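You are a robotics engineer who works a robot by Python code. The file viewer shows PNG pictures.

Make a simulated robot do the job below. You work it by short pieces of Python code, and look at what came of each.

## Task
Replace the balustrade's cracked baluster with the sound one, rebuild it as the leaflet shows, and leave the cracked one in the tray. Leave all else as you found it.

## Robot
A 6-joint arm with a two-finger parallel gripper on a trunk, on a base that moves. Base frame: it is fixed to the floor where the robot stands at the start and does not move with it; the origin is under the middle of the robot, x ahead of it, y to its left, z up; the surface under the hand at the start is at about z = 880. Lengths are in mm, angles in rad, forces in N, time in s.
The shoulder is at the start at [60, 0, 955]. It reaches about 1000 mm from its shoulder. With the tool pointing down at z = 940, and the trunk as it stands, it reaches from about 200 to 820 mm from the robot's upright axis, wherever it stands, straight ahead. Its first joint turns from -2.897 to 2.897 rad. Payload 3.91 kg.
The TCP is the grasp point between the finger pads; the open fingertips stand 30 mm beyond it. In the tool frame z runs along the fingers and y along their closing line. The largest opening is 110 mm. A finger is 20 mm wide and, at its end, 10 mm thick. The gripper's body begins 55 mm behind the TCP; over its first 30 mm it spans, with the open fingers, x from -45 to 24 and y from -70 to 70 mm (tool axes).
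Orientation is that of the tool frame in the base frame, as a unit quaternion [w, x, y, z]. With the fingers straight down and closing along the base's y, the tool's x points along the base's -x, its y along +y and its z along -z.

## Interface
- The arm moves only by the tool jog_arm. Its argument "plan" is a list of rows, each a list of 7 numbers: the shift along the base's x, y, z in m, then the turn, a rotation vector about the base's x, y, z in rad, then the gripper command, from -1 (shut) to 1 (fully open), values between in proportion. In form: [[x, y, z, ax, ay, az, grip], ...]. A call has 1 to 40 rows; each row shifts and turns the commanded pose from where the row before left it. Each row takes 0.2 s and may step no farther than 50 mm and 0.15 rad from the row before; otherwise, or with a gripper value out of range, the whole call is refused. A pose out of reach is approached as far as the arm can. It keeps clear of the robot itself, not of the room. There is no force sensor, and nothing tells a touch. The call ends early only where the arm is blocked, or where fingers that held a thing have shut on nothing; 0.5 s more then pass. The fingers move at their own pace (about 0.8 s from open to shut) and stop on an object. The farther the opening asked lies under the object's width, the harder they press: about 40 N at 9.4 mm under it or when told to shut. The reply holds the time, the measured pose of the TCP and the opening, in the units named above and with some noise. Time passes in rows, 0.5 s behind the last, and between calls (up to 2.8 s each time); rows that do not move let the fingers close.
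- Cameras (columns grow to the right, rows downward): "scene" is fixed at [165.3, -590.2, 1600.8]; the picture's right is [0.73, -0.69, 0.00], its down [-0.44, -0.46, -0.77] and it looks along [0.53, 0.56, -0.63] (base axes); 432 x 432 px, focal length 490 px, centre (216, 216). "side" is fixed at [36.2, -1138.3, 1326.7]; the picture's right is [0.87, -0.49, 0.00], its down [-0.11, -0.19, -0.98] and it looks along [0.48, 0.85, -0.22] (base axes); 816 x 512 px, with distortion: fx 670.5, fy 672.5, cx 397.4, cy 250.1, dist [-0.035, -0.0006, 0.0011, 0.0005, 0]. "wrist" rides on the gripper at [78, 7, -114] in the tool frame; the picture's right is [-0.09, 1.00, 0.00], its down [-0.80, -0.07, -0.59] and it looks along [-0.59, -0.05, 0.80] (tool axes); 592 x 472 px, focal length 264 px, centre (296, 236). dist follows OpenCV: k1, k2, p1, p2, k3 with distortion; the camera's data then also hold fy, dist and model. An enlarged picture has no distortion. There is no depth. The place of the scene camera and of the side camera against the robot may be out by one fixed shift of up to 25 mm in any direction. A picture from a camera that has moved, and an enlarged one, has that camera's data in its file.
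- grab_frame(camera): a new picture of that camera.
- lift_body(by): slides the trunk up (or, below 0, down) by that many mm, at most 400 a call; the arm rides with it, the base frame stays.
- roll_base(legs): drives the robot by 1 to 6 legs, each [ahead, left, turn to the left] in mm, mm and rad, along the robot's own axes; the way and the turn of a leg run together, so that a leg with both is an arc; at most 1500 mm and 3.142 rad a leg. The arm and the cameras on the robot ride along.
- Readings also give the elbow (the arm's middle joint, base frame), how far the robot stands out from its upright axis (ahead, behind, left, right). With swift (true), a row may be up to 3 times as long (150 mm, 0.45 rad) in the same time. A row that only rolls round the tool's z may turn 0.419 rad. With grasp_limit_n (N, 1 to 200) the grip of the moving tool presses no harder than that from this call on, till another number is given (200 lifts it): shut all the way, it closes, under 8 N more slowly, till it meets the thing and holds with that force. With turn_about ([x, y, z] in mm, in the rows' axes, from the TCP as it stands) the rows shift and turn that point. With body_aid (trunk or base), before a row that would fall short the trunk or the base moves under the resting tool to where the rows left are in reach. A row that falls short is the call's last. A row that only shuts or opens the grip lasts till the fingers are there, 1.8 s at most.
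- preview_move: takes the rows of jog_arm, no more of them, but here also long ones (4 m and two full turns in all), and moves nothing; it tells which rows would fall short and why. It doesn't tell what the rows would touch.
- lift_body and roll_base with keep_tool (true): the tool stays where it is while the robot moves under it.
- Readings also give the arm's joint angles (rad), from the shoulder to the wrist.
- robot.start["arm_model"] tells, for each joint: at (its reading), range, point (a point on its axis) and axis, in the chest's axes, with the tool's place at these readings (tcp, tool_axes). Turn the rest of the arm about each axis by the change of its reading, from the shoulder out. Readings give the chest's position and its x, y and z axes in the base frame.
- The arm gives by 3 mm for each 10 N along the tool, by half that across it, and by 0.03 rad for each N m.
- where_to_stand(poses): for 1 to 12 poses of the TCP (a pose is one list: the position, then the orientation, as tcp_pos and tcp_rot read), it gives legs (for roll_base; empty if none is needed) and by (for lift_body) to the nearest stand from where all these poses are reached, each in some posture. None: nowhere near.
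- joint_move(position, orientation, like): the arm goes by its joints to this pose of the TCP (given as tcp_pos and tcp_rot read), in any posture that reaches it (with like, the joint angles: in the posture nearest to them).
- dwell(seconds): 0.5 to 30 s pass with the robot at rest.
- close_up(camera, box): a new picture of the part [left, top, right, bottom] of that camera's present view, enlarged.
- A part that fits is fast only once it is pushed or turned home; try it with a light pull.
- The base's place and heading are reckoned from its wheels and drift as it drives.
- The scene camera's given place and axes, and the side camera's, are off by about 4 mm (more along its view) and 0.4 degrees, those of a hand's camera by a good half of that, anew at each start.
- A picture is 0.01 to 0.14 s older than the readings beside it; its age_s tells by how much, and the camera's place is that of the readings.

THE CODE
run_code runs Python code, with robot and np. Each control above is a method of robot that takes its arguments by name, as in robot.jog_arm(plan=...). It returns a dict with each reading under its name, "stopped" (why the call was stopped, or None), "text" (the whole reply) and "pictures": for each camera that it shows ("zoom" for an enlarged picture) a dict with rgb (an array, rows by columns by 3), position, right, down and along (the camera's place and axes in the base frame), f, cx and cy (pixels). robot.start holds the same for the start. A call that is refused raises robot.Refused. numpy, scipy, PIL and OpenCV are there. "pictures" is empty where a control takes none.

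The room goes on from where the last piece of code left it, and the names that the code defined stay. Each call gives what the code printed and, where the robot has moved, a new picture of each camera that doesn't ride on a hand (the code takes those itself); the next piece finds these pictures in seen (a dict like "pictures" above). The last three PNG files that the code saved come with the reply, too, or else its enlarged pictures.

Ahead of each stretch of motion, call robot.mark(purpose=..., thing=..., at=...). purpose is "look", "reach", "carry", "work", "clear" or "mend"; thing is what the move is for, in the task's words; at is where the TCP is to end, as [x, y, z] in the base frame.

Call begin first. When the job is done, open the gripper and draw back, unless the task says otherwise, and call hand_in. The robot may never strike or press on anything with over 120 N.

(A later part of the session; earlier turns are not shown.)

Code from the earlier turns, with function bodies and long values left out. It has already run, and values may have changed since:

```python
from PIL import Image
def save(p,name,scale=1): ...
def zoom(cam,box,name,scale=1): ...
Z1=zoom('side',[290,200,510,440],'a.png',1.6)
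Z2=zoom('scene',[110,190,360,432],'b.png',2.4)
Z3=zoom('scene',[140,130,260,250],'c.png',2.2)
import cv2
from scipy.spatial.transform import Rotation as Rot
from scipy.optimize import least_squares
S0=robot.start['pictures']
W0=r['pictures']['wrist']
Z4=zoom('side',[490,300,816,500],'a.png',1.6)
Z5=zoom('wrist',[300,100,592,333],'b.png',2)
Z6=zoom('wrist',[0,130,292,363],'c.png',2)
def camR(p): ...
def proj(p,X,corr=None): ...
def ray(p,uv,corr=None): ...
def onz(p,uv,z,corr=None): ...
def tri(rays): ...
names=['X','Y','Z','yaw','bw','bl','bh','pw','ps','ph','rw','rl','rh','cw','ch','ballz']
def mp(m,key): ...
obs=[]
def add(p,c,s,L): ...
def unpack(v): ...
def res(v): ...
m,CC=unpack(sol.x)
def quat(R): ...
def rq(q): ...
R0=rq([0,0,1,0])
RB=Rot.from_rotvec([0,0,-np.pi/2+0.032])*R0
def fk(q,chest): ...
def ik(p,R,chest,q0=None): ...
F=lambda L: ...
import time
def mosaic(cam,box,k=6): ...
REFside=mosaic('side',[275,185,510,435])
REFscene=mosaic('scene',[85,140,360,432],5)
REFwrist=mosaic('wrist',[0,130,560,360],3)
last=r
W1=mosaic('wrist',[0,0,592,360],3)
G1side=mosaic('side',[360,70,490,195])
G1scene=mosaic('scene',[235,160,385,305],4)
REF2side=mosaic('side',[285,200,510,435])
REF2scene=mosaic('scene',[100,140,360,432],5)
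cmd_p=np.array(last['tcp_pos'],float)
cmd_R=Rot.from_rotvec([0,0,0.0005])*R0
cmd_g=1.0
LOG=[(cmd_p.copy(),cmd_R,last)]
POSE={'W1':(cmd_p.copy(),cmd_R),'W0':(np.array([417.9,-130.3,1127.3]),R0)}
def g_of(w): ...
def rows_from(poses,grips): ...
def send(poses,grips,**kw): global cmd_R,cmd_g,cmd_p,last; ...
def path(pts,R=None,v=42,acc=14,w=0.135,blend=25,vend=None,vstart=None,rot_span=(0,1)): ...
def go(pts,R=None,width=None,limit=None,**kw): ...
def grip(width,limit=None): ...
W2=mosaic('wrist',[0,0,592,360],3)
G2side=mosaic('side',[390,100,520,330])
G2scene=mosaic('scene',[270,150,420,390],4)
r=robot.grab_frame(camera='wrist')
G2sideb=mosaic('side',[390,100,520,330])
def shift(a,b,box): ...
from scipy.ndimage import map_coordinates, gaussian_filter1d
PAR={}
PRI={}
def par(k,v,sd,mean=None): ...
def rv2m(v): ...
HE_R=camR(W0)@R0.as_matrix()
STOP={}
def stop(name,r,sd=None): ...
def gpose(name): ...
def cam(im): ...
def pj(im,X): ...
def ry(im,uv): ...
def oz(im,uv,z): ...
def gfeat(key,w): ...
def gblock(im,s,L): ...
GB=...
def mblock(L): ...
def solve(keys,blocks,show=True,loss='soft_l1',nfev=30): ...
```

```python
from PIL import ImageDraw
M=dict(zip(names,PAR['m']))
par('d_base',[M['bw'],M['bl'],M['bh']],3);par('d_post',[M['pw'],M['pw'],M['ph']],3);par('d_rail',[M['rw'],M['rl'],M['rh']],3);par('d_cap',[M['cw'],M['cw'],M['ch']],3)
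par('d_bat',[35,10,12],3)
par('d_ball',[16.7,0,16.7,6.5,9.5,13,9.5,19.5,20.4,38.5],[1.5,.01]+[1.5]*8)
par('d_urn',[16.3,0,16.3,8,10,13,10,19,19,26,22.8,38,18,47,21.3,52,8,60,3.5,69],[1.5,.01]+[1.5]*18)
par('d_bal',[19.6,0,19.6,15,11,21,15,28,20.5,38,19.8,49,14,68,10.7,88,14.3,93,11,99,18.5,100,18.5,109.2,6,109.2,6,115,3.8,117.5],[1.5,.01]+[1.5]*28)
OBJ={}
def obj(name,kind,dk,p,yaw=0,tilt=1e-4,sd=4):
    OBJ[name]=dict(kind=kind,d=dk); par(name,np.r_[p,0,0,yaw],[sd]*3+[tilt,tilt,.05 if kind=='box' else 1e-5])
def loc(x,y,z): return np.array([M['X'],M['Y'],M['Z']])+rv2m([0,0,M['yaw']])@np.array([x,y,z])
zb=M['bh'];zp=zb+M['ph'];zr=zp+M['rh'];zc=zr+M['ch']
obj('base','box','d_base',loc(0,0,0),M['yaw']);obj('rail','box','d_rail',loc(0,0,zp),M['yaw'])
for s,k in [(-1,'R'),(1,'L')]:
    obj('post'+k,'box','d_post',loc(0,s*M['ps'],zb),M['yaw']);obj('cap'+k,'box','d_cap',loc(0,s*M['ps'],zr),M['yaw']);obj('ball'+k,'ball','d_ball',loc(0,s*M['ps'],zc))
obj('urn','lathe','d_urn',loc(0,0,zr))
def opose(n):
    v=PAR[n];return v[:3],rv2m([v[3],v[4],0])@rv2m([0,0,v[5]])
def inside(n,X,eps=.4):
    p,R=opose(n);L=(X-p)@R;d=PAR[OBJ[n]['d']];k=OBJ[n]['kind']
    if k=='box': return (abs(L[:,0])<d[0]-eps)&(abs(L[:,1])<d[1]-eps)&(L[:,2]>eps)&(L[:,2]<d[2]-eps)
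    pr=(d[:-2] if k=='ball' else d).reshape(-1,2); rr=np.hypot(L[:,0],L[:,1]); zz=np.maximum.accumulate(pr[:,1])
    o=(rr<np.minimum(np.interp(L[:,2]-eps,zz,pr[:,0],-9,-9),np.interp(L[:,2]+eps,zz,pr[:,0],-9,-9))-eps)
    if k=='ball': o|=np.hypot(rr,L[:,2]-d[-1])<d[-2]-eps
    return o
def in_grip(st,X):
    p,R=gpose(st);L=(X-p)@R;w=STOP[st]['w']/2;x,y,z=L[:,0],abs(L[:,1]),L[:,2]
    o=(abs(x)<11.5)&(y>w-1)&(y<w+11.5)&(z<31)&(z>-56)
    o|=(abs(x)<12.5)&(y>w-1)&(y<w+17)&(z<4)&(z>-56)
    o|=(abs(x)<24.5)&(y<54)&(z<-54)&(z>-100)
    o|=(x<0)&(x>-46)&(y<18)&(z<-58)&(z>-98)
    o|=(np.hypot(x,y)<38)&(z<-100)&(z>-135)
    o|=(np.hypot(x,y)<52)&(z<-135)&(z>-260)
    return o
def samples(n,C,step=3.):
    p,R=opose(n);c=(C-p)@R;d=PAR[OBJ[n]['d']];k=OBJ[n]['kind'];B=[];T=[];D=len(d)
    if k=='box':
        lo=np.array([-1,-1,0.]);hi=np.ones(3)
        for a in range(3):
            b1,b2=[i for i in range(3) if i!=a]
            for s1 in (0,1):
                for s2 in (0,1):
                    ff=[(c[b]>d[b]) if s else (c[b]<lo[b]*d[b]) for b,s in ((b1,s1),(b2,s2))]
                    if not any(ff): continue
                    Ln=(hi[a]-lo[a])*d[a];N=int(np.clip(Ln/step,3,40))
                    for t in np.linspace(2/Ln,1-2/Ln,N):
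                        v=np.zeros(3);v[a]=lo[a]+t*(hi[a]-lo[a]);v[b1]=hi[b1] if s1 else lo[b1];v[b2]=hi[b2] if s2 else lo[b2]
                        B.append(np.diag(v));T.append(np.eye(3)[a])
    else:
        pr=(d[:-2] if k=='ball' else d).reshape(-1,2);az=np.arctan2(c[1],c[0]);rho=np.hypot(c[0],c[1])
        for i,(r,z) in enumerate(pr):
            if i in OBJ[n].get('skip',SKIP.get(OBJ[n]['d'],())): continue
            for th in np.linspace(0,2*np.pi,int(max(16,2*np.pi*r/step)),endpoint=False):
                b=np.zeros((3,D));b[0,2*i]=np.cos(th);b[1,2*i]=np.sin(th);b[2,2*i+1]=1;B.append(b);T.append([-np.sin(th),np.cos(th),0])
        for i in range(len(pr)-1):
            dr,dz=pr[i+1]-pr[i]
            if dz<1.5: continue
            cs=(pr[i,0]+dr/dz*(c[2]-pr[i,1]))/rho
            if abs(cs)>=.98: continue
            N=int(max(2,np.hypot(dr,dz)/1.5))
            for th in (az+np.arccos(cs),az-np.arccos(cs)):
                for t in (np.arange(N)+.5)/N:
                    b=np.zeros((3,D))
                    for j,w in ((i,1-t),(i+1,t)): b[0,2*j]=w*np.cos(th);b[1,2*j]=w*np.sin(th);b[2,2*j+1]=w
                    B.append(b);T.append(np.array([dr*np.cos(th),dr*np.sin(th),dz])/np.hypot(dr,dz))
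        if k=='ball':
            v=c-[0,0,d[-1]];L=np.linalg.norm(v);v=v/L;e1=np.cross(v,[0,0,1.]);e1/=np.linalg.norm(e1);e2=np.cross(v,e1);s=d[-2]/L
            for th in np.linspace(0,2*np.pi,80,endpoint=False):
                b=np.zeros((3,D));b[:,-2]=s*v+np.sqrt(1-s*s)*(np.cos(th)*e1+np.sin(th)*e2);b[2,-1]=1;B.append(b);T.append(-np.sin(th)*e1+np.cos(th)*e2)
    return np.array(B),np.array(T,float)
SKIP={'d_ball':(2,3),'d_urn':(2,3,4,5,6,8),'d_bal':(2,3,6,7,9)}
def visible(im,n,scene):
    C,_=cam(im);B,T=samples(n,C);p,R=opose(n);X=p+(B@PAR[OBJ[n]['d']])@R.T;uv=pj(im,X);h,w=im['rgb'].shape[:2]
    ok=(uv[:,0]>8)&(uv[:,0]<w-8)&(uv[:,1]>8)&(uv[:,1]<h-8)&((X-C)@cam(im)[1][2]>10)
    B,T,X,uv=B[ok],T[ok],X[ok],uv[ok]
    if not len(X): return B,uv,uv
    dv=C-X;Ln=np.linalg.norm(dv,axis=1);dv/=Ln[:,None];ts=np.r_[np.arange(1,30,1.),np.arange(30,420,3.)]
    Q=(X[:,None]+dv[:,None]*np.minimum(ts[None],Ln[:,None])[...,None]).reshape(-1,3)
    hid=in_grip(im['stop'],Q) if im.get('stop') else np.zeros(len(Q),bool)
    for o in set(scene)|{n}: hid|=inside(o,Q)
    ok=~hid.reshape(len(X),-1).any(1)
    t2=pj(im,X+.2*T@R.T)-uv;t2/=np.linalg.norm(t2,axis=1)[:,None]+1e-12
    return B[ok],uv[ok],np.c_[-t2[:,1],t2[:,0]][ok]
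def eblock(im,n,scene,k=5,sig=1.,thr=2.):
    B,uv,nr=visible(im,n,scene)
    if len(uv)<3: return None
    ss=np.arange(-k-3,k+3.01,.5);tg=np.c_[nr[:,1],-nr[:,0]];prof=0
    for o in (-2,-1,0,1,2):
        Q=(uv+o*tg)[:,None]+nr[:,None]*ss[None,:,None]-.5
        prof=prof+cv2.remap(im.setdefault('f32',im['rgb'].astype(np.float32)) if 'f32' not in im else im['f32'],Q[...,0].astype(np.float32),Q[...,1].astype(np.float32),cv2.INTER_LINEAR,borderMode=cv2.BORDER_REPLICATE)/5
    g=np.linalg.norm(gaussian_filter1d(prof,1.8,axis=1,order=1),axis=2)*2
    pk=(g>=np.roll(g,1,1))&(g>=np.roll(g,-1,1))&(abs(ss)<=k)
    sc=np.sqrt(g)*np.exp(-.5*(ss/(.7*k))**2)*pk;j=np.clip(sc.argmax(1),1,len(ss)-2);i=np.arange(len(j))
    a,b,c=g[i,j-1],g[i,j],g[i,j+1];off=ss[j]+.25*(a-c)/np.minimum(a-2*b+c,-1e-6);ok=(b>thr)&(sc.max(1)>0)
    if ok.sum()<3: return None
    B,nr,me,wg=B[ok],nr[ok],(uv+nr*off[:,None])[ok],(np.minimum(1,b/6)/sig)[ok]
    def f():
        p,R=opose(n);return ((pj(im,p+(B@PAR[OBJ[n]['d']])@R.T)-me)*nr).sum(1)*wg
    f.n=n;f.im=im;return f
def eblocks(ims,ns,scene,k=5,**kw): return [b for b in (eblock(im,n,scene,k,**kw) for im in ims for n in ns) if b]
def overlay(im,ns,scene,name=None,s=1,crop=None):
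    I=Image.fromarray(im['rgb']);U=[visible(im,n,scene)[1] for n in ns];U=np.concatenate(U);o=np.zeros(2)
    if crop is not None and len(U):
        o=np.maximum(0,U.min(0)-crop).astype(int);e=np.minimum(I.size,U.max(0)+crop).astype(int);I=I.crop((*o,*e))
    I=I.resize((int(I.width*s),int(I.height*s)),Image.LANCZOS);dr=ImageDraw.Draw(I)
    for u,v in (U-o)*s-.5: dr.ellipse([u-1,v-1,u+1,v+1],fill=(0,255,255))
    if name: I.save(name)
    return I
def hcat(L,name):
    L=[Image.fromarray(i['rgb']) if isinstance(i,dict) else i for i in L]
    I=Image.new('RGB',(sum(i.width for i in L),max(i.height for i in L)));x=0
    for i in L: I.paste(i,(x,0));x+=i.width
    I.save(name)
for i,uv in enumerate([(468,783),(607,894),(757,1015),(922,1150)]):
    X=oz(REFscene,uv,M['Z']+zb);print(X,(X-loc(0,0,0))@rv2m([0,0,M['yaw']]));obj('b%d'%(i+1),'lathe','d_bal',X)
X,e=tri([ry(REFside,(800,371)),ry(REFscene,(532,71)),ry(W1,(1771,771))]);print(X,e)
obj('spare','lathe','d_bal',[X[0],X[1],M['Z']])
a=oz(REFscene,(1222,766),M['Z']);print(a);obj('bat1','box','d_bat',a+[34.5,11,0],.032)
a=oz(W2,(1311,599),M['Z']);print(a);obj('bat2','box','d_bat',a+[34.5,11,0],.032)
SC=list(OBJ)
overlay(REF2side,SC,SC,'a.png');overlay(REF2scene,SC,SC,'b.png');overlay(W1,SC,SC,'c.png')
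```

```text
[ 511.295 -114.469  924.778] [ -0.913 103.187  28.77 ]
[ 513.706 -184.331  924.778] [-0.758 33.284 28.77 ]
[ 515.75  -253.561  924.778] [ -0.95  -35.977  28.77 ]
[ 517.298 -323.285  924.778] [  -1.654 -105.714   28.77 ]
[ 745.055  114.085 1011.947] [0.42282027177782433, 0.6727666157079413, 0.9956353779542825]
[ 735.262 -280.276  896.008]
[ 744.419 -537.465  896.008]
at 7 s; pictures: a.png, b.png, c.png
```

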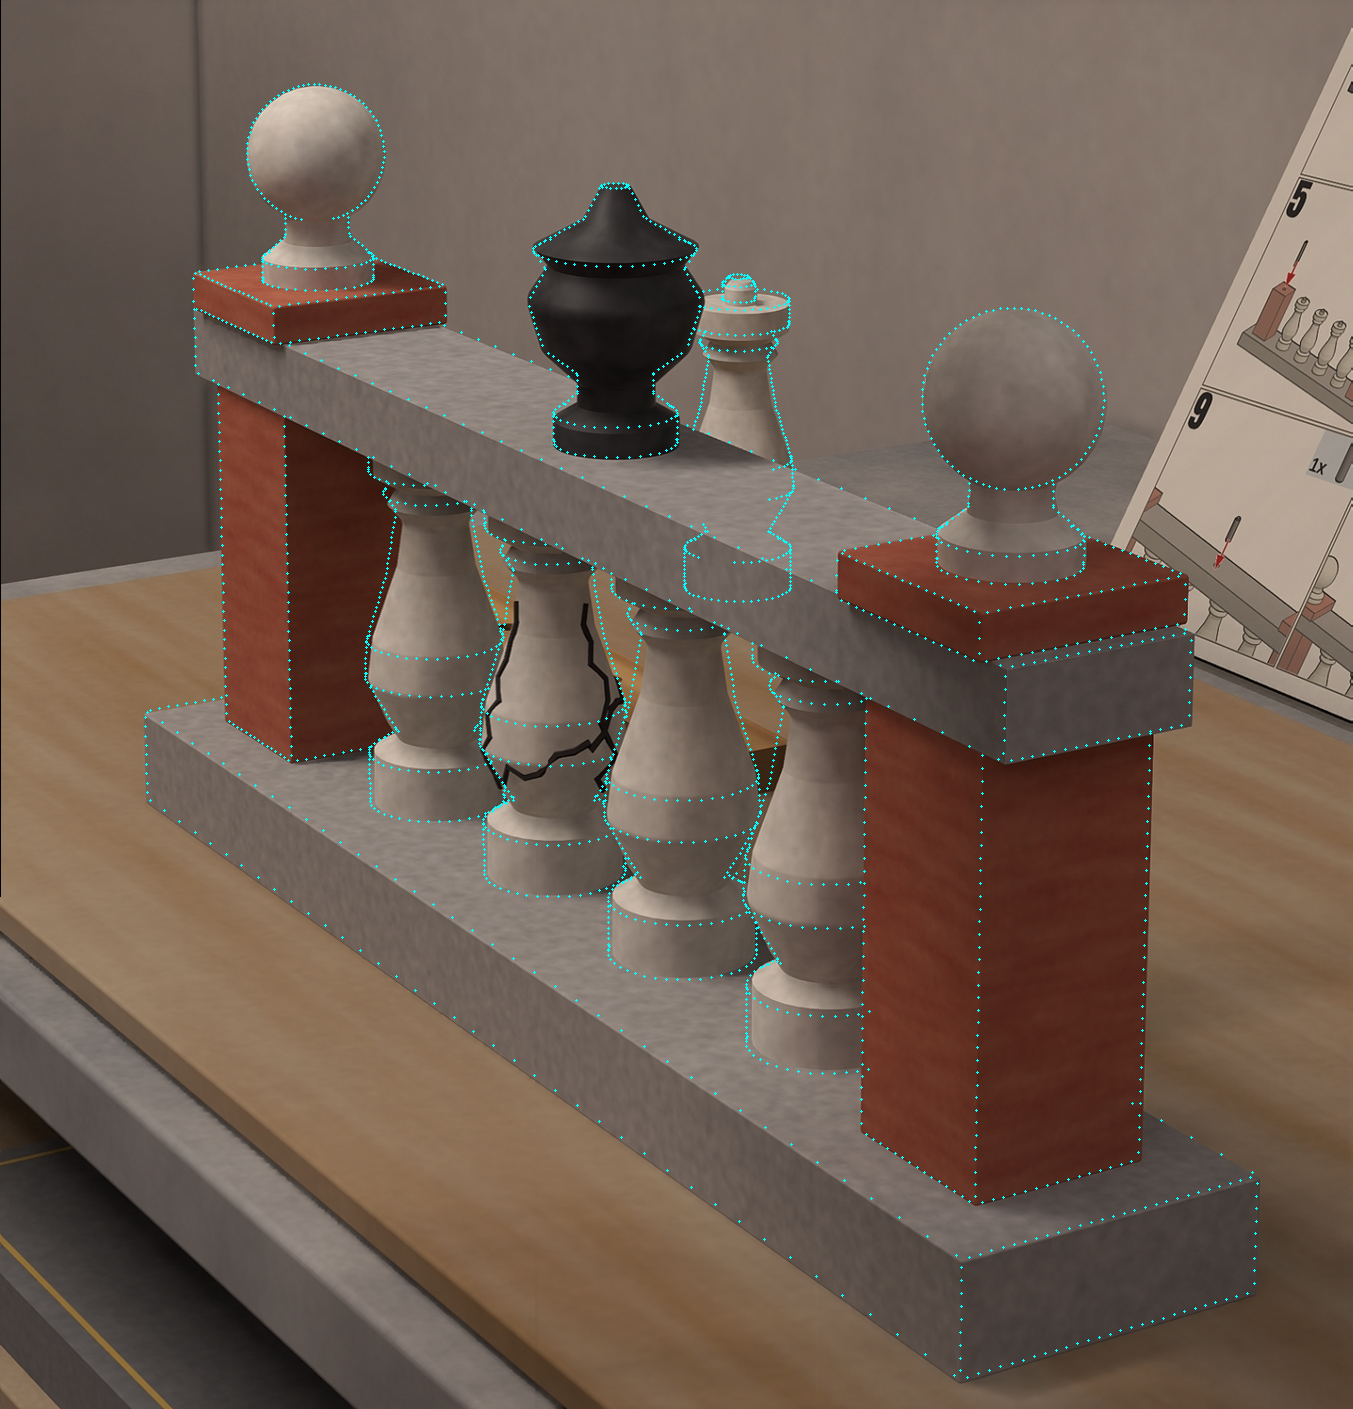

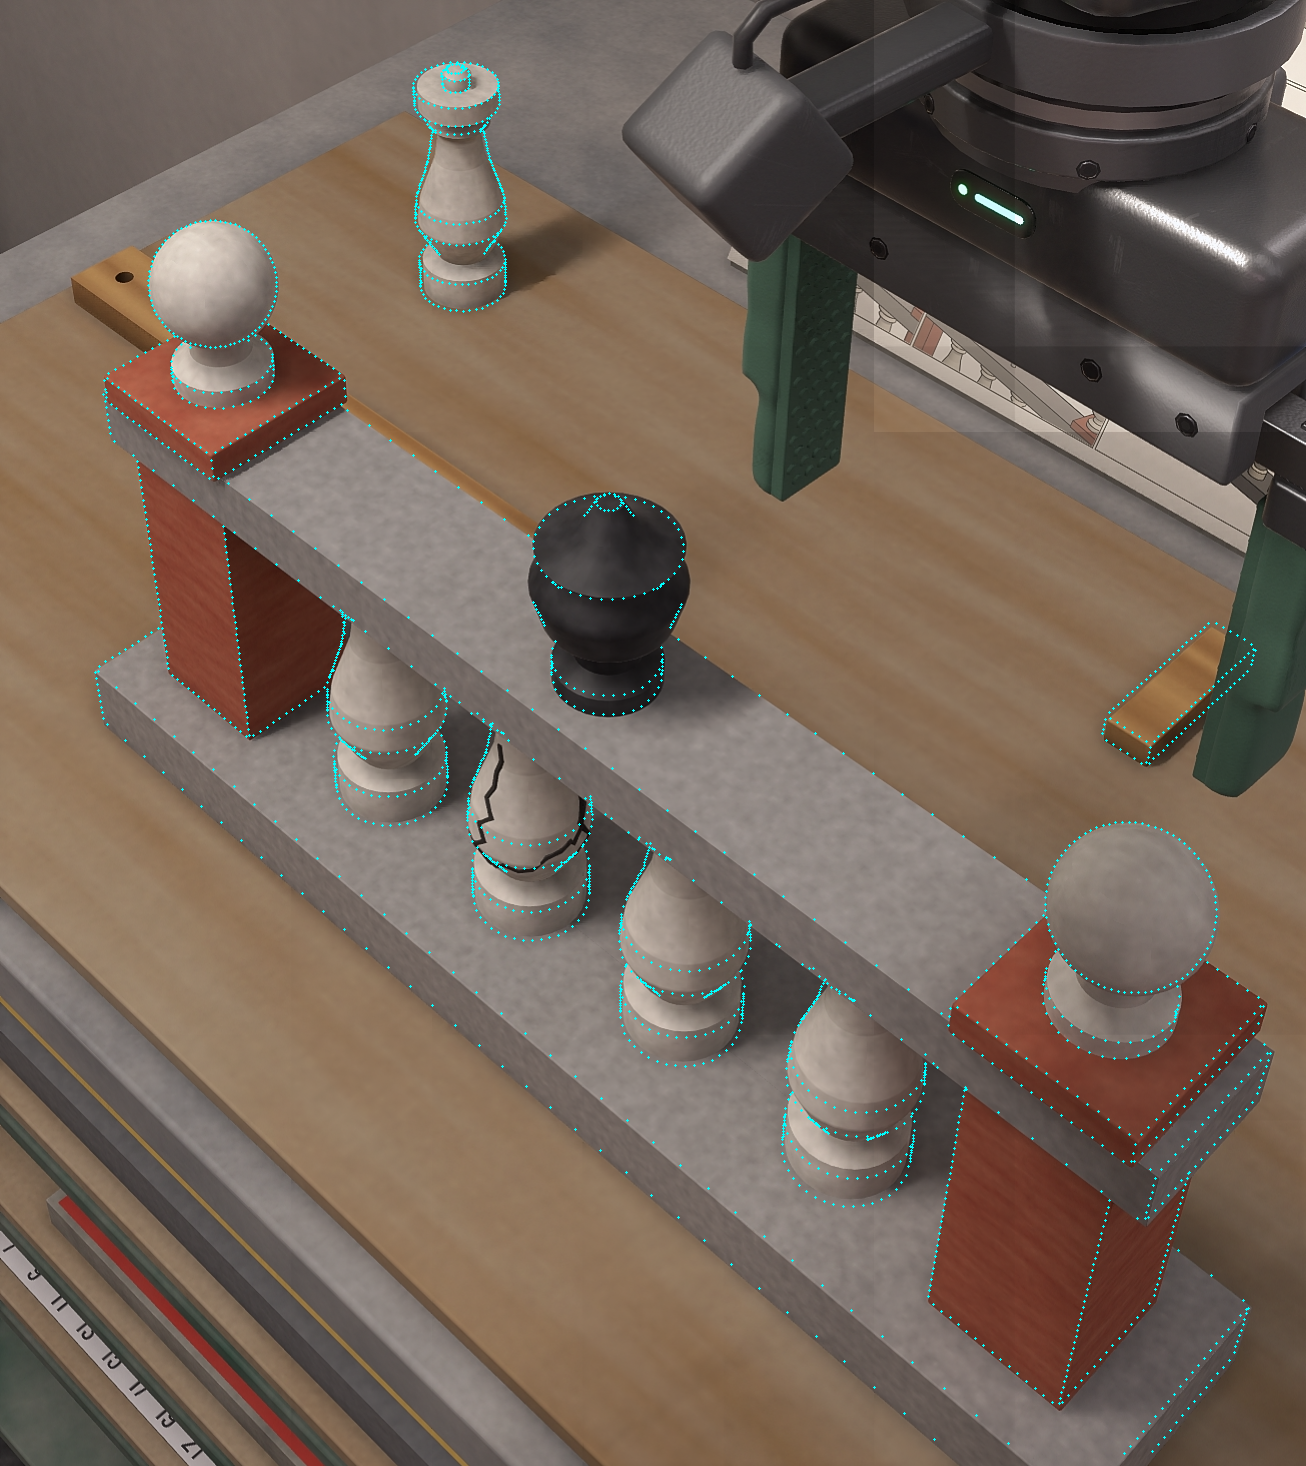

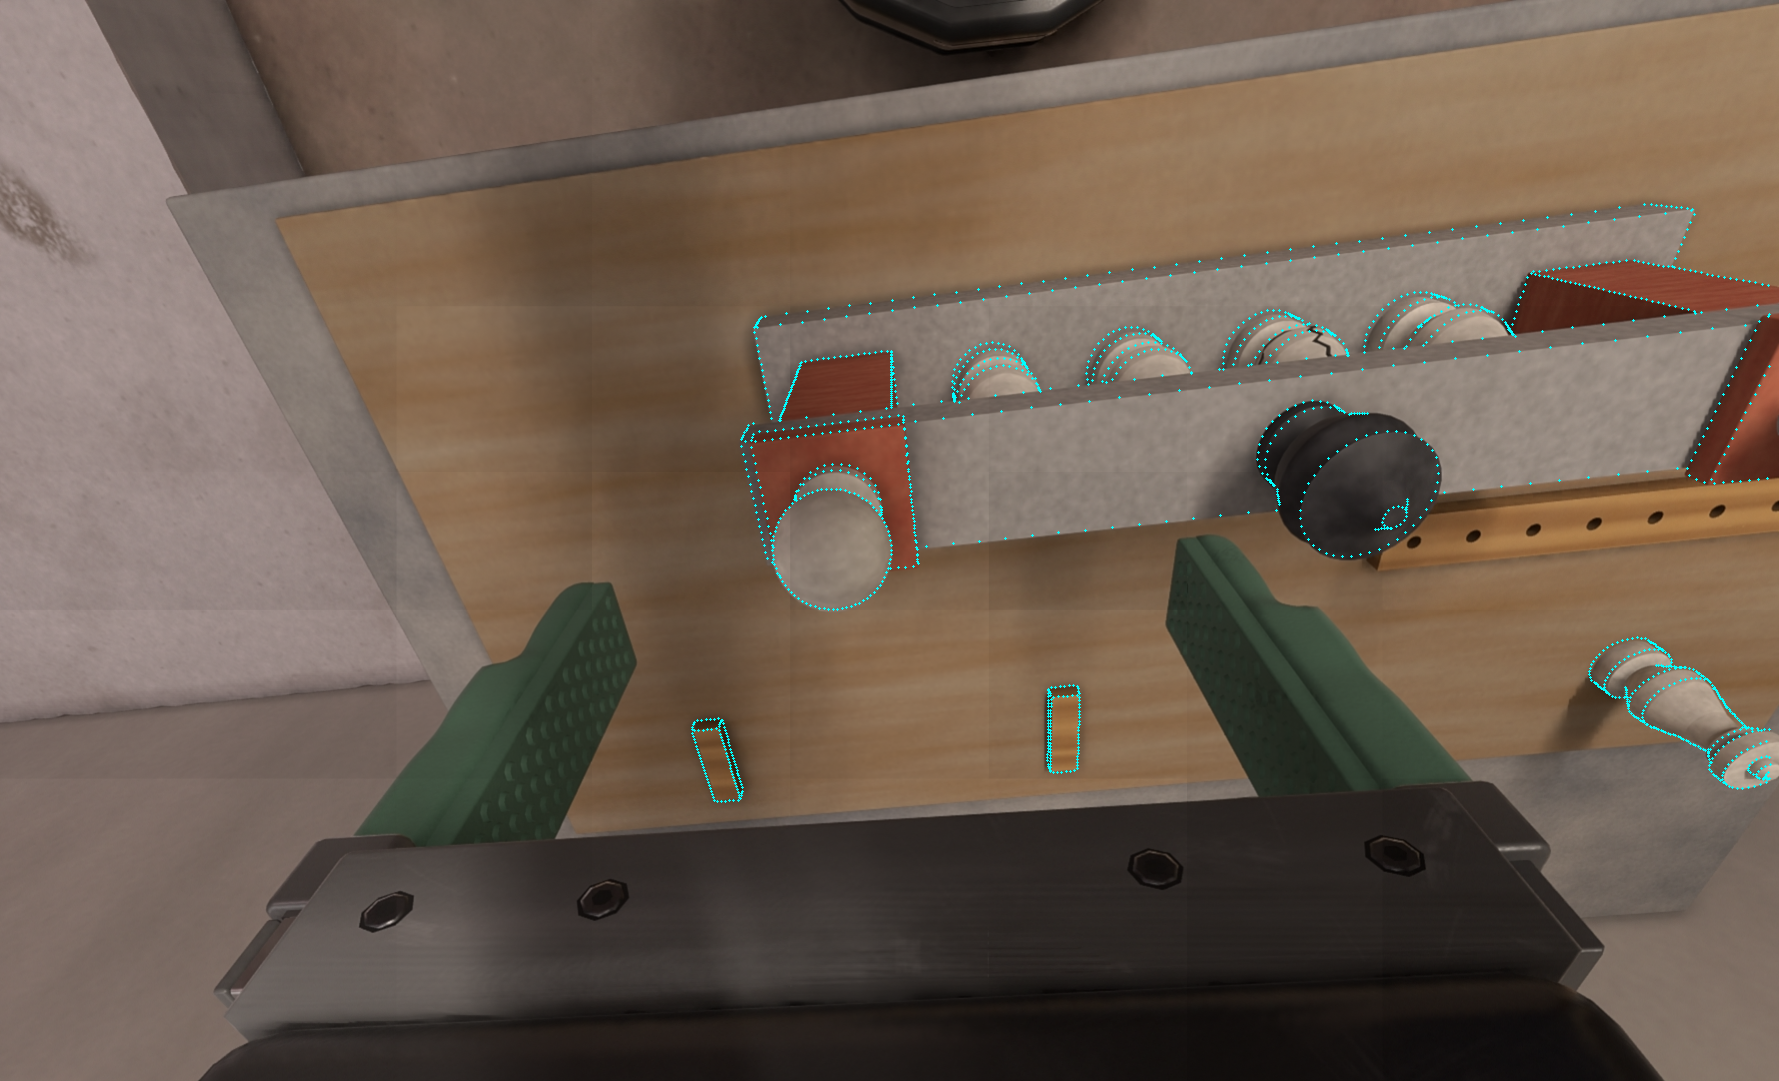

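```python
class RD(dict):
    log=None
    def __getitem__(s,k):
        if s.log is not None: s.log.add(k)
        return dict.__getitem__(s,k)
PAR=RD(PAR)
def solve(keys,blocks,show=True,c=1.5,it=8):
    sz=np.cumsum([0]+[len(PAR[k]) for k in keys]);ix={k:sz[i] for i,k in enumerate(keys)}
    mu=np.concatenate([PRI[k][0] for k in keys]); sd=np.concatenate([PRI[k][1] for k in keys]);deps=[]
    for b in blocks:
        PAR.log=set();b();deps.append([k for k in PAR.log if k in ix]);PAR.log=None
    for outer in range(2):
        v=np.concatenate([PAR[k] for k in keys]);Js=[];rs=[]
        for b,dk in zip(blocks,deps):
            if not dk: continue
            r=b();J=np.zeros((len(r),len(v)))
            for k in dk:
                a=PAR[k]
                for i in range(len(a)):
                    if sd[ix[k]+i]<2e-4: continue
                    o=a[i];a[i]+=1e-4*sd[ix[k]+i];J[:,ix[k]+i]=(b()-r)/1e-4;a[i]=o
            Js.append(J);rs.append(r)
        J=np.concatenate(Js);r=np.concatenate(rs);u=np.zeros(len(v))
        for j in range(it):
            cc=c*(4 if outer==0 and j<2 else 1);w=1/(1+((r+J@u)/cc)**2);H=J.T@(J*w[:,None])+np.eye(len(v));u=-np.linalg.solve(H,J.T@(w*r)+(v-mu)/sd)
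        v=v+u*sd
        for k in keys: PAR[k]=v[ix[k]:ix[k]+len(PAR[k])].copy()
    e=np.sqrt(np.diag(np.linalg.inv(H)))*sd
    if show:
        print('median res',np.median(abs(r+J@u)).round(2),len(r))
        for k in (keys if show is True else show): print(k,PAR[k],'+-',e[ix[k]:ix[k]+3].round(2))
def visible(im,n,scene):
    C,_=cam(im);B,T=samples(n,C);p,R=opose(n);X=p+(B@PAR[OBJ[n]['d']])@R.T;uv=pj(im,X);h,w=im['rgb'].shape[:2]
    ok=(uv[:,0]>8)&(uv[:,0]<w-8)&(uv[:,1]>8)&(uv[:,1]<h-8)&((X-C)@cam(im)[1][2]>10)
    B,T,X,uv=B[ok],T[ok],X[ok],uv[ok]
    if not len(X): return B,uv,uv
    dv=C-X;Ln=np.linalg.norm(dv,axis=1);dv/=Ln[:,None];ts=np.r_[np.arange(1,30,1.),np.arange(30,660,4.)]
    Q=(X[:,None]+dv[:,None]*np.minimum(ts[None],Ln[:,None])[...,None]).reshape(-1,3)
    hid=in_grip(im['stop'],Q) if im.get('stop') else np.zeros(len(Q),bool)
    for o in set(scene)|{n}:
        near=np.where((abs(Q[:,0]-PAR[o][0])<70)&(abs(Q[:,2]-PAR[o][2]-55)<75))[0]
        if len(near): hid[near]|=inside(o,Q[near])
    ok=~hid.reshape(len(X),-1).any(1)
    t2=pj(im,X+.2*T@R.T)-uv;t2/=np.linalg.norm(t2,axis=1)[:,None]+1e-12
    return B[ok],uv[ok],np.c_[-t2[:,1],t2[:,0]][ok]
def top(n): return PAR[n][2]+PAR[OBJ[n]['d']][2]
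def stack():
    r=[PAR[a][2]-top(b) for a,b in [('postR','base'),('postL','base'),('b1','base'),('b2','base'),('b3','base'),('b4','base'),('rail','postR'),('capR','rail'),('capL','rail'),('urn','rail'),('ballR','capR'),('ballL','capL')]]
    r+=[PAR[a][2]-PAR['base'][2] for a in ['spare','bat1','bat2']]
    return np.array(r)/.15
SKIP['d_urn']=(2,3,4,6,8)
PAR['d_bal']=np.array([19,0,19,15.8,11,21,15,28,20.1,38,19.4,49,12.6,72,10,87,13.8,92.5,11,98,18,99.5,18,109,5.8,109,5.8,114.5,3.5,117.])
IM0=[REF2side,REF2scene,REFscene,W1,W2,REFwrist,Z3,Z4]
t=time.time()
DK=['d_base','d_post','d_rail','d_cap','d_bat','d_ball','d_urn','d_bal']
solve(SC+DK,eblocks(IM0,SC,SC,7,sig=1.5)+[stack],show=False)
for k in (4,3):
    EB0=eblocks(IM0,SC,SC,k,sig=1.)
    solve(['side','scene','he','g_0','g_1','g_2','gf']+SC+DK,GB+EB0+[stack],show=k==3)
print(time.time()-t)
overlay(REF2side,SC,SC,'a.png');overlay(Z3,['spare'],SC,'b.png',3,20)
```

```text
median res 0.14 10365
side [-8.785 12.876 -4.886  0.002 -0.002  0.001] +- [1.43 1.68 0.64]
scene [ -5.094  10.415 -13.273  -0.006   0.001   0.001] +- [0.84 0.69 1.06]
he [  77.725    6.044 -111.473    0.002    0.002   -0.003] +- [0.19 0.08 0.52]
g_0 [ 0.058 -4.052  1.415 -0.001  0.001 -0.   ] +- [0.47 0.59 0.31]
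g_1 [-0.333  0.507  0.479 -0.     0.001 -0.   ] +- [0.34 0.34 0.33]
g_2 [ 0.239 -0.598 -1.368 -0.001 -0.001  0.   ] +- [0.34 0.34 0.3 ]
gf [ 23.059  24.943  45.475 -63.44    5.411  15.636 -47.997   9.463   0.329  29.86 ] +- [0.09 0.07 0.11]
base [ 515.5   -217.73   895.035    0.       0.       0.033] +- [0.39 0.46 0.66]
rail [ 515.639 -217.697 1033.663    0.       0.       0.033] +- [0.39 0.46 0.5 ]
postR [ 521.509 -395.81   924.716    0.       0.       0.028] +- [0.34 0.35 0.62]
capR [ 521.517 -395.76  1055.697    0.       0.       0.034] +- [0.34 0.34 0.48]
ballR [ 521.533 -395.793 1067.287    0.       0.       0.   ] +- [0.34 0.34 0.48]
postL [509.722 -39.475 924.639   0.      0.      0.033] +- [0.53 0.75 0.62]
capL [ 509.75   -39.454 1055.68     0.       0.       0.031] +- [0.53 0.74 0.49]
ballL [ 509.81   -39.395 1067.159    0.       0.       0.   ] +- [0.53 0.75 0.48]
urn [ 515.642 -217.572 1055.353    0.       0.       0.   ] +- [0.38 0.45 0.49]
b1 [ 512.159 -113.716  924.576    0.       0.       0.   ] +- [0.46 0.61 0.62]
b2 [ 514.479 -183.009  924.576    0.       0.       0.   ] +- [0.41 0.5  0.62]
b3 [ 516.76  -252.312  924.604    0.       0.       0.   ] +- [0.37 0.41 0.62]
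b4 [ 519.017 -321.628  924.644    0.       0.       0.   ] +- [0.34 0.35 0.62]
spare [747.339 116.97  894.703   0.      0.      0.   ] +- [0.86 1.08 0.67]
bat1 [ 769.831 -268.792  894.969    0.       0.       0.034] +- [0.66 0.52 0.67]
bat2 [ 778.387 -526.064  894.984    0.       0.       0.033] +- [0.68 0.6  0.67]
d_base [ 41.946 222.665  29.191] +- [0.09 0.46 0.07]
d_post [ 23.56   23.584 108.948] +- [0.06 0.05 0.28]
d_rail [ 25.763 212.832  21.564] +- [0.06 0.45 0.06]
d_cap [28.585 28.601 11.003] +- [0.06 0.06 0.04]
d_bat [34.429  9.665 11.298] +- [0.1  0.04 0.09]
d_ball [16.827  0.001 16.862  6.946  9.948 12.297  9.594 19.505 20.739 37.617] +- [0.05 0.01 0.04]
d_urn [16.722  0.    16.823  6.92  10.268 11.178 10.424 16.902 19.636 25.665 23.413 38.703 17.989 48.823 21.737 53.453  8.597 60.566  4.008 69.394] +- [0.06 0.01 0.05]
d_bal [ 18.784   0.002  18.808  15.836  11.846  19.675  15.161  25.389  20.238  37.836  18.838  49.575  11.526  70.871   9.43   85.009  13.933  90.145   9.111
  97.779  17.833  99.033  17.781 108.972   6.125 109.123   5.811 114.806   4.094 117.562] +- [0.04 0.01 0.04]
7.657940149307251
at 7 s; pictures: a.png, b.png
```

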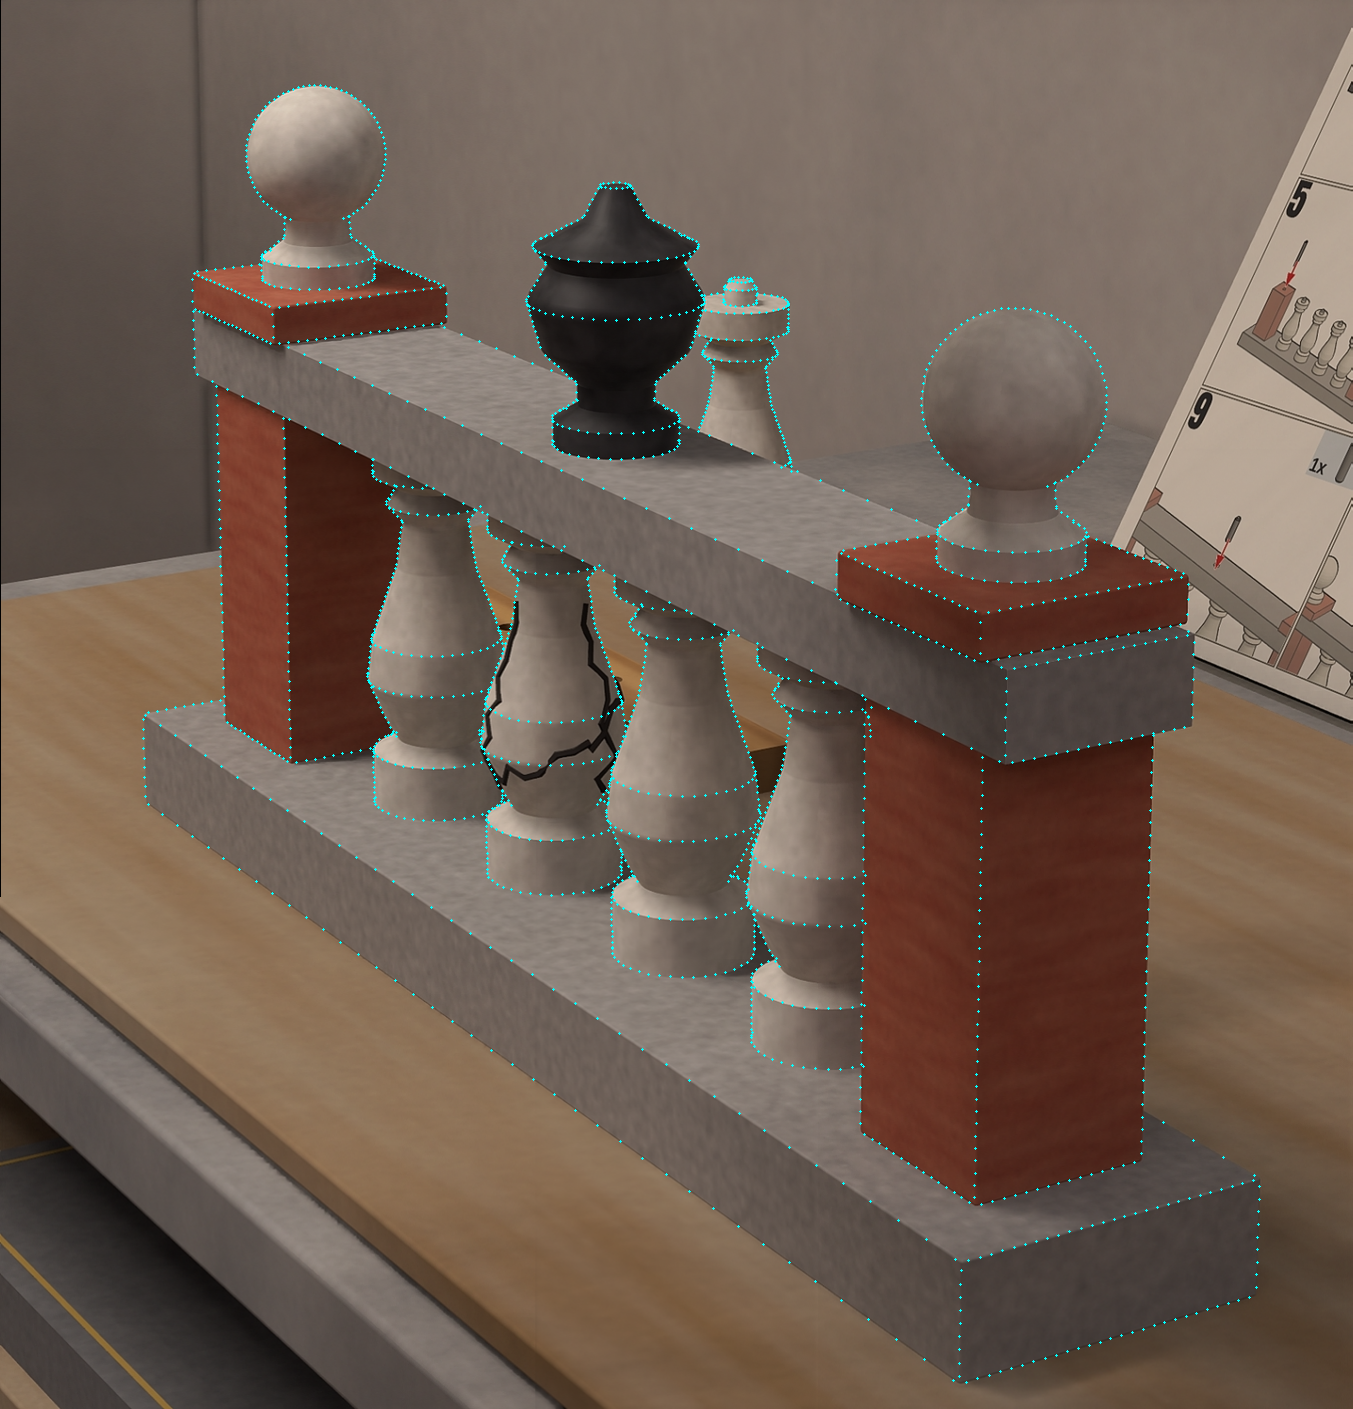

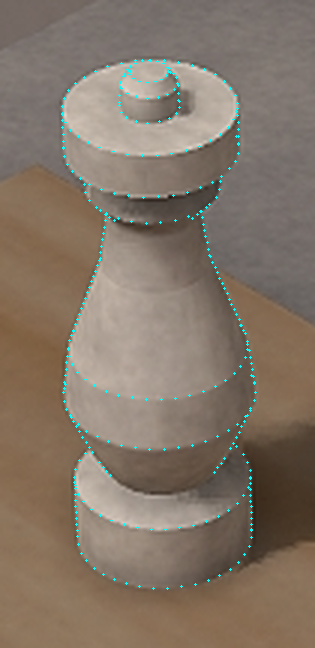

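```python
HOME={n:PAR[n].copy() for n in SC}
def fullpx(camn,X):
    p=S0[camn];im=dict(cam=camn,position=p['position'],right=p['right'],down=p['down'],along=p['along'],f=1.,cx=0.,cy=0.);q=pj(im,X)
    if 'dist' in p: q=q*(1+p['dist'][0]*(q**2).sum(1))[:,None]
    return q*[p['f'],p.get('fy',p['f'])]+[p['cx'],p['cy']]
def view(camn,X,k=5,mg=6,st=None):
    uv=fullpx(camn,np.array(X,float));W,H=S0[camn]['rgb'].shape[1::-1]
    b=np.r_[np.maximum(uv.min(0)-mg,0),np.minimum(uv.max(0)+mg,[W,H])]
    if b[2]-b[0]<4 or b[3]-b[1]<4: return None
    im=mosaic(camn,b,k);im['stop']=st;return im
def patch(im,key,half,px=.15):
    p,R=gpose(im['stop']);c=gfeat(key,STOP[im['stop']]['w']);e1=np.array([0,1.,0]) if key[0]=='s' else np.array([1.,0,0]);e2=np.array([0,0,1.])
    g=np.arange(-round(half/px),round(half/px)+1)*px;L=c+g[None,:,None]*e1+g[:,None,None]*e2
    uv=pj(im,p+L.reshape(-1,3)@R.T).reshape(len(g),len(g),2)-.5;h,w=im['rgb'].shape[:2]
    if uv.min()<1 or uv[...,0].max()>w-2 or uv[...,1].max()>h-2: return None,None
    A=cv2.remap(im['rgb'].astype(np.float32).mean(2),uv[...,0].astype(np.float32),uv[...,1].astype(np.float32),cv2.INTER_CUBIC)
    A=np.minimum(A,np.median(A)*1.1)
    return cv2.GaussianBlur(A,(0,0),1.5),(lambda a,b:pj(im,p+R@(c+a*px*e1+b*px*e2))[0])
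def screws(im):
    ref={'side':G2side,'scene':G2scene}[im['cam']];L=[]
    for key in [('s',-1,-2),('s',-1,-1),('c',1,-1),('c',-1,-1)]+([('s',-1,2)] if im['cam']=='side' else []):
        T,_=patch(ref,key,3.4);A,f=patch(im,key,7.5)
        if A is None: continue
        c=cv2.matchTemplate(A,T,cv2.TM_CCOEFF_NORMED);j,i=np.unravel_index(c.argmax(),c.shape);N=c.shape[0]
        if c.max()<.7 or min(i,j)<1 or max(i,j)>N-2: continue
        di=.5*(c[j,i-1]-c[j,i+1])/(c[j,i-1]-2*c[j,i]+c[j,i+1]);dj=.5*(c[j-1,i]-c[j+1,i])/(c[j-1,i]-2*c[j,i]+c[j+1,i])
        if key[0]=='s': L.append((key,f(i+di-N//2,j+dj-N//2)))
    return L
SHOT={};GBS={};WB={}
def look(name,below=70,static=None,extra=[],wbox=[100,0,492,300]):
    stop(name,last,[.8]*3+[.0015]*3);p,R=gpose(name)
    X=[p+R@np.array(v) for v in [(-24,-56,-72),(-24,56,-72),(24,-66,-60),(-24,56,30),(24,-56,30)]]+[p+[a,b,-below] for a in (-32,32) for b in (-32,32)]+list(extra)
    ims=[view('side',X,6,st=name),view('scene',X,5,st=name)];w=mosaic('wrist',wbox,3);w['stop']=name
    ims=[i for i in ims if i];bl=[]
    for im in ims:
        L=screws(im)
        if L: bl.append(gblock(im,1,L))
    GBS[name]=list(bl);SHOT[name]=ims+[w]
    if bl: solve(['g_'+name],bl,show=False)
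    static=SC if static is None else static;eb=[]
    for k in (6,3):
        eb=eblocks([w],static,SC,k,sig=1.5)
        if bl+eb: solve(['g_'+name],bl+eb,show=False)
    WB[name]=eb;p,R=gpose(name)
    print(name,'tcp',p,'-cmd',p-cmd_p,'-read',PAR['g_'+name],'tilt',(Rot.from_matrix(R)*cmd_R.inv()).as_rotvec(),'screws',[len(b())//2 for b in bl],np.round([abs(b()).max() for b in bl],1),'edges',sum(len(b()) for b in eb))
    return SHOT[name]
def show(name):
    S=SHOT[name];hcat(S[:-1],'a.png');save(S[-1],'b.png')
go([[522.3,-396.6,1114.3]],vend=6)
look('3');show('3')
```

```text
t 8.7 rows 5 cmd [ 522.3 -396.6 1114.3] err [-0.5  1.2 -0.4] [ 0.006  0.    -0.001] grip 76.0 stopped None chest [64.5, -242.5, 1075.3]
3 tcp [ 521.226 -394.287 1115.524] -cmd [-1.074  2.313  1.224] -read [-0.574  1.113  1.624 -0.    -0.     0.   ] tilt [ 0.005 -0.    -0.001] screws [3] [0.5] edges 284
at 9 s; pictures: scene, side, a.png, b.png
```

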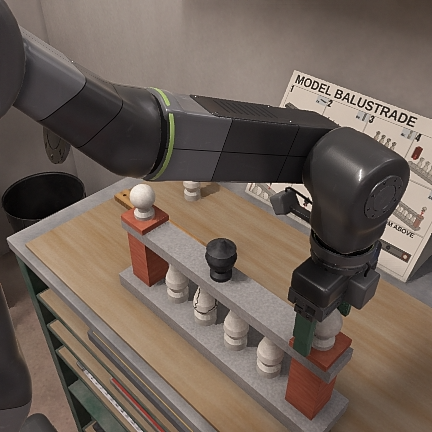

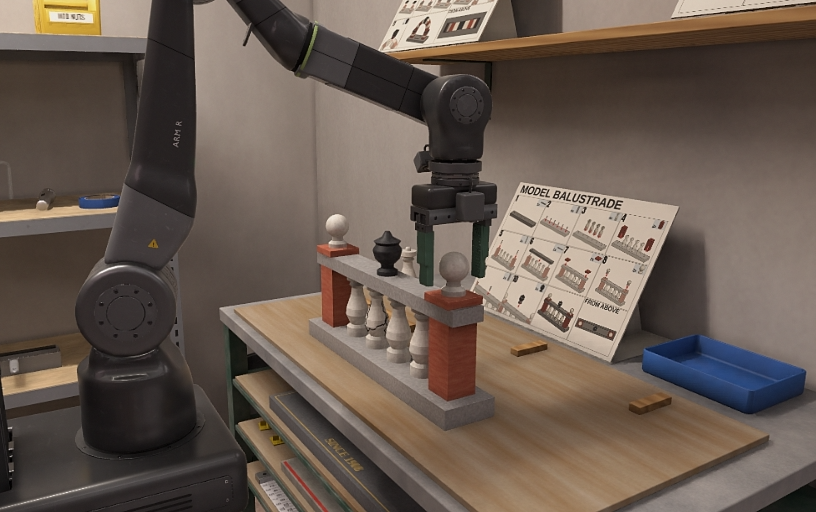

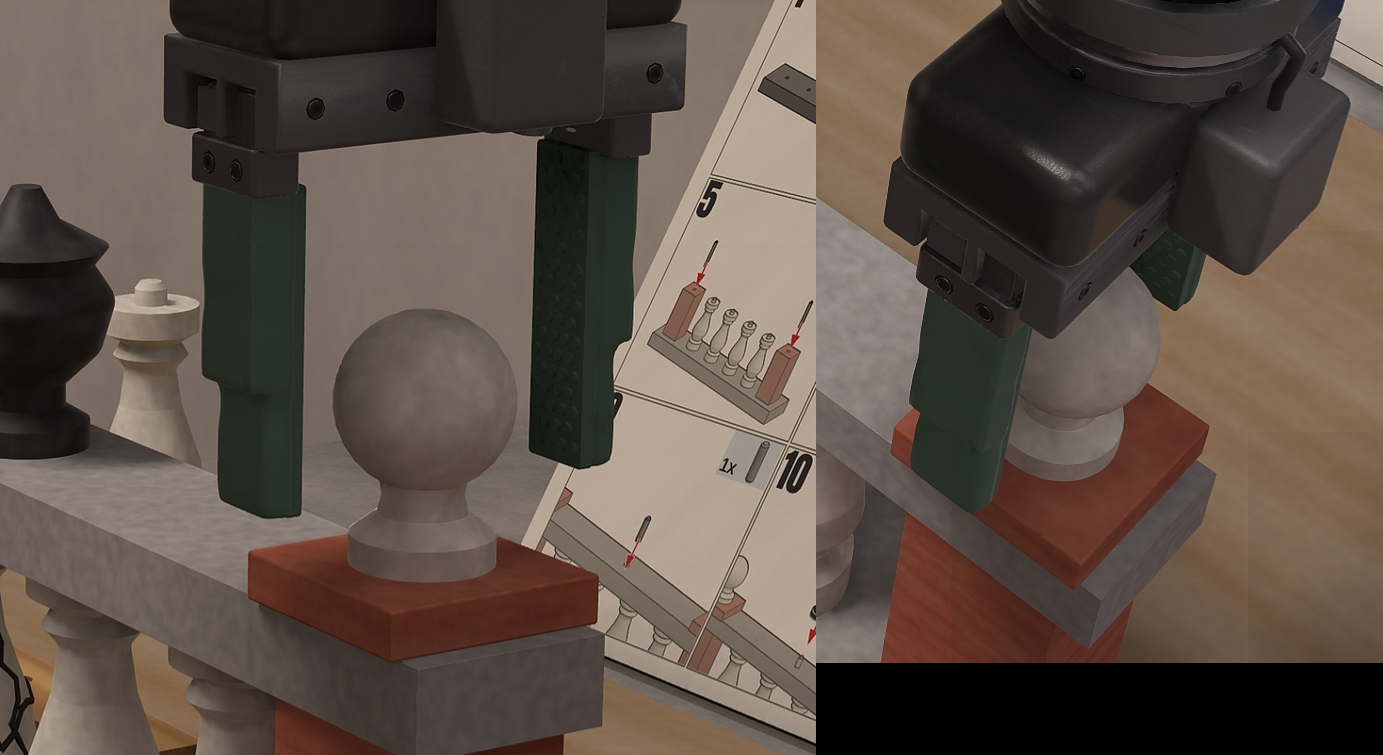

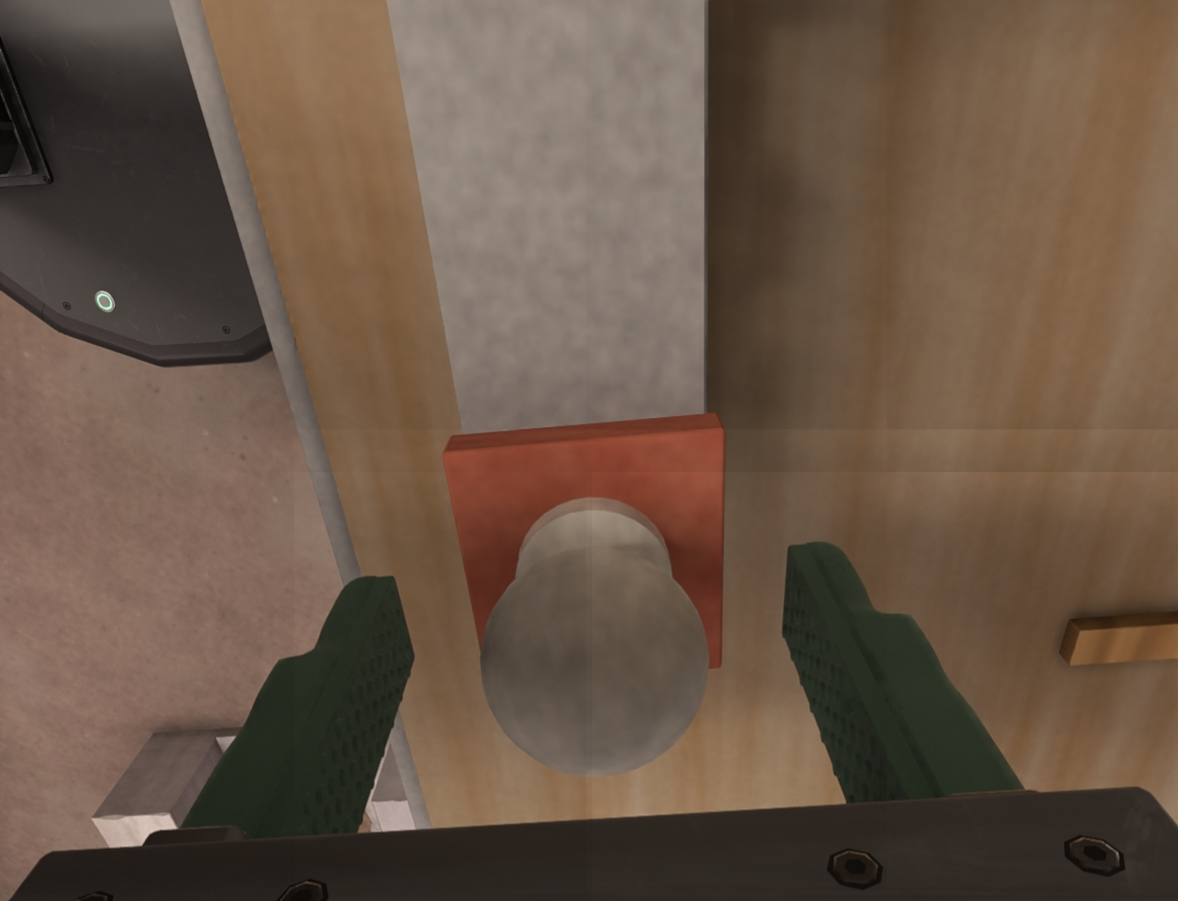

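```python
grip(0,limit=25)
GR={'ballR':cmd_p.copy()}
PARK={'ballR':np.array([650.,-445]),'capR':np.array([648.,-350]),'urn':np.array([645.,-245]),'ballL':np.array([700.,-30]),'capL':np.array([702.,-120])}
print('rack',oz(W1,(1378,571),895+15),oz(W1,(1364,556),895),oz(REF2scene,(75,305),895),oz(REF2scene,(136,247),895+15))
robot.mark(purpose='carry',thing='right ball',at=[650,-445,943])
go([cmd_p+[0,0,30]],v=14,vstart=4)
SC.remove('ballR')
look('4',below=100);show('4')
```

```text
t 10.6 rows 1 cmd [ 522.3 -396.6 1114.3] err [-0.7  2.5  0.3] [ 0.001 -0.001 -0.001] grip 40.6 stopped None chest [64.4, -242.5, 1075.3]
rack [652.017 -81.931 910.   ] [648.809 -84.255 895.   ] [606.31  227.038 895.   ] [642.212 226.813 910.   ]
t 12.0 rows 4 cmd [ 522.3 -396.6 1144.3] err [-0.8  0.6 -0.1] [ 0.004 -0.001 -0.001] grip 40.6 stopped None chest [64.5, -242.5, 1075.3]
4 tcp [ 521.535 -395.105 1145.17 ] -cmd [-0.765  1.495  0.87 ] -read [ 0.035  0.895  0.97  -0.001  0.001  0.   ] tilt [ 0.003 -0.    -0.001] screws [3, 2] [0.1 0.3] edges 168
at 12 s; pictures: scene, side, a.png, b.png
```

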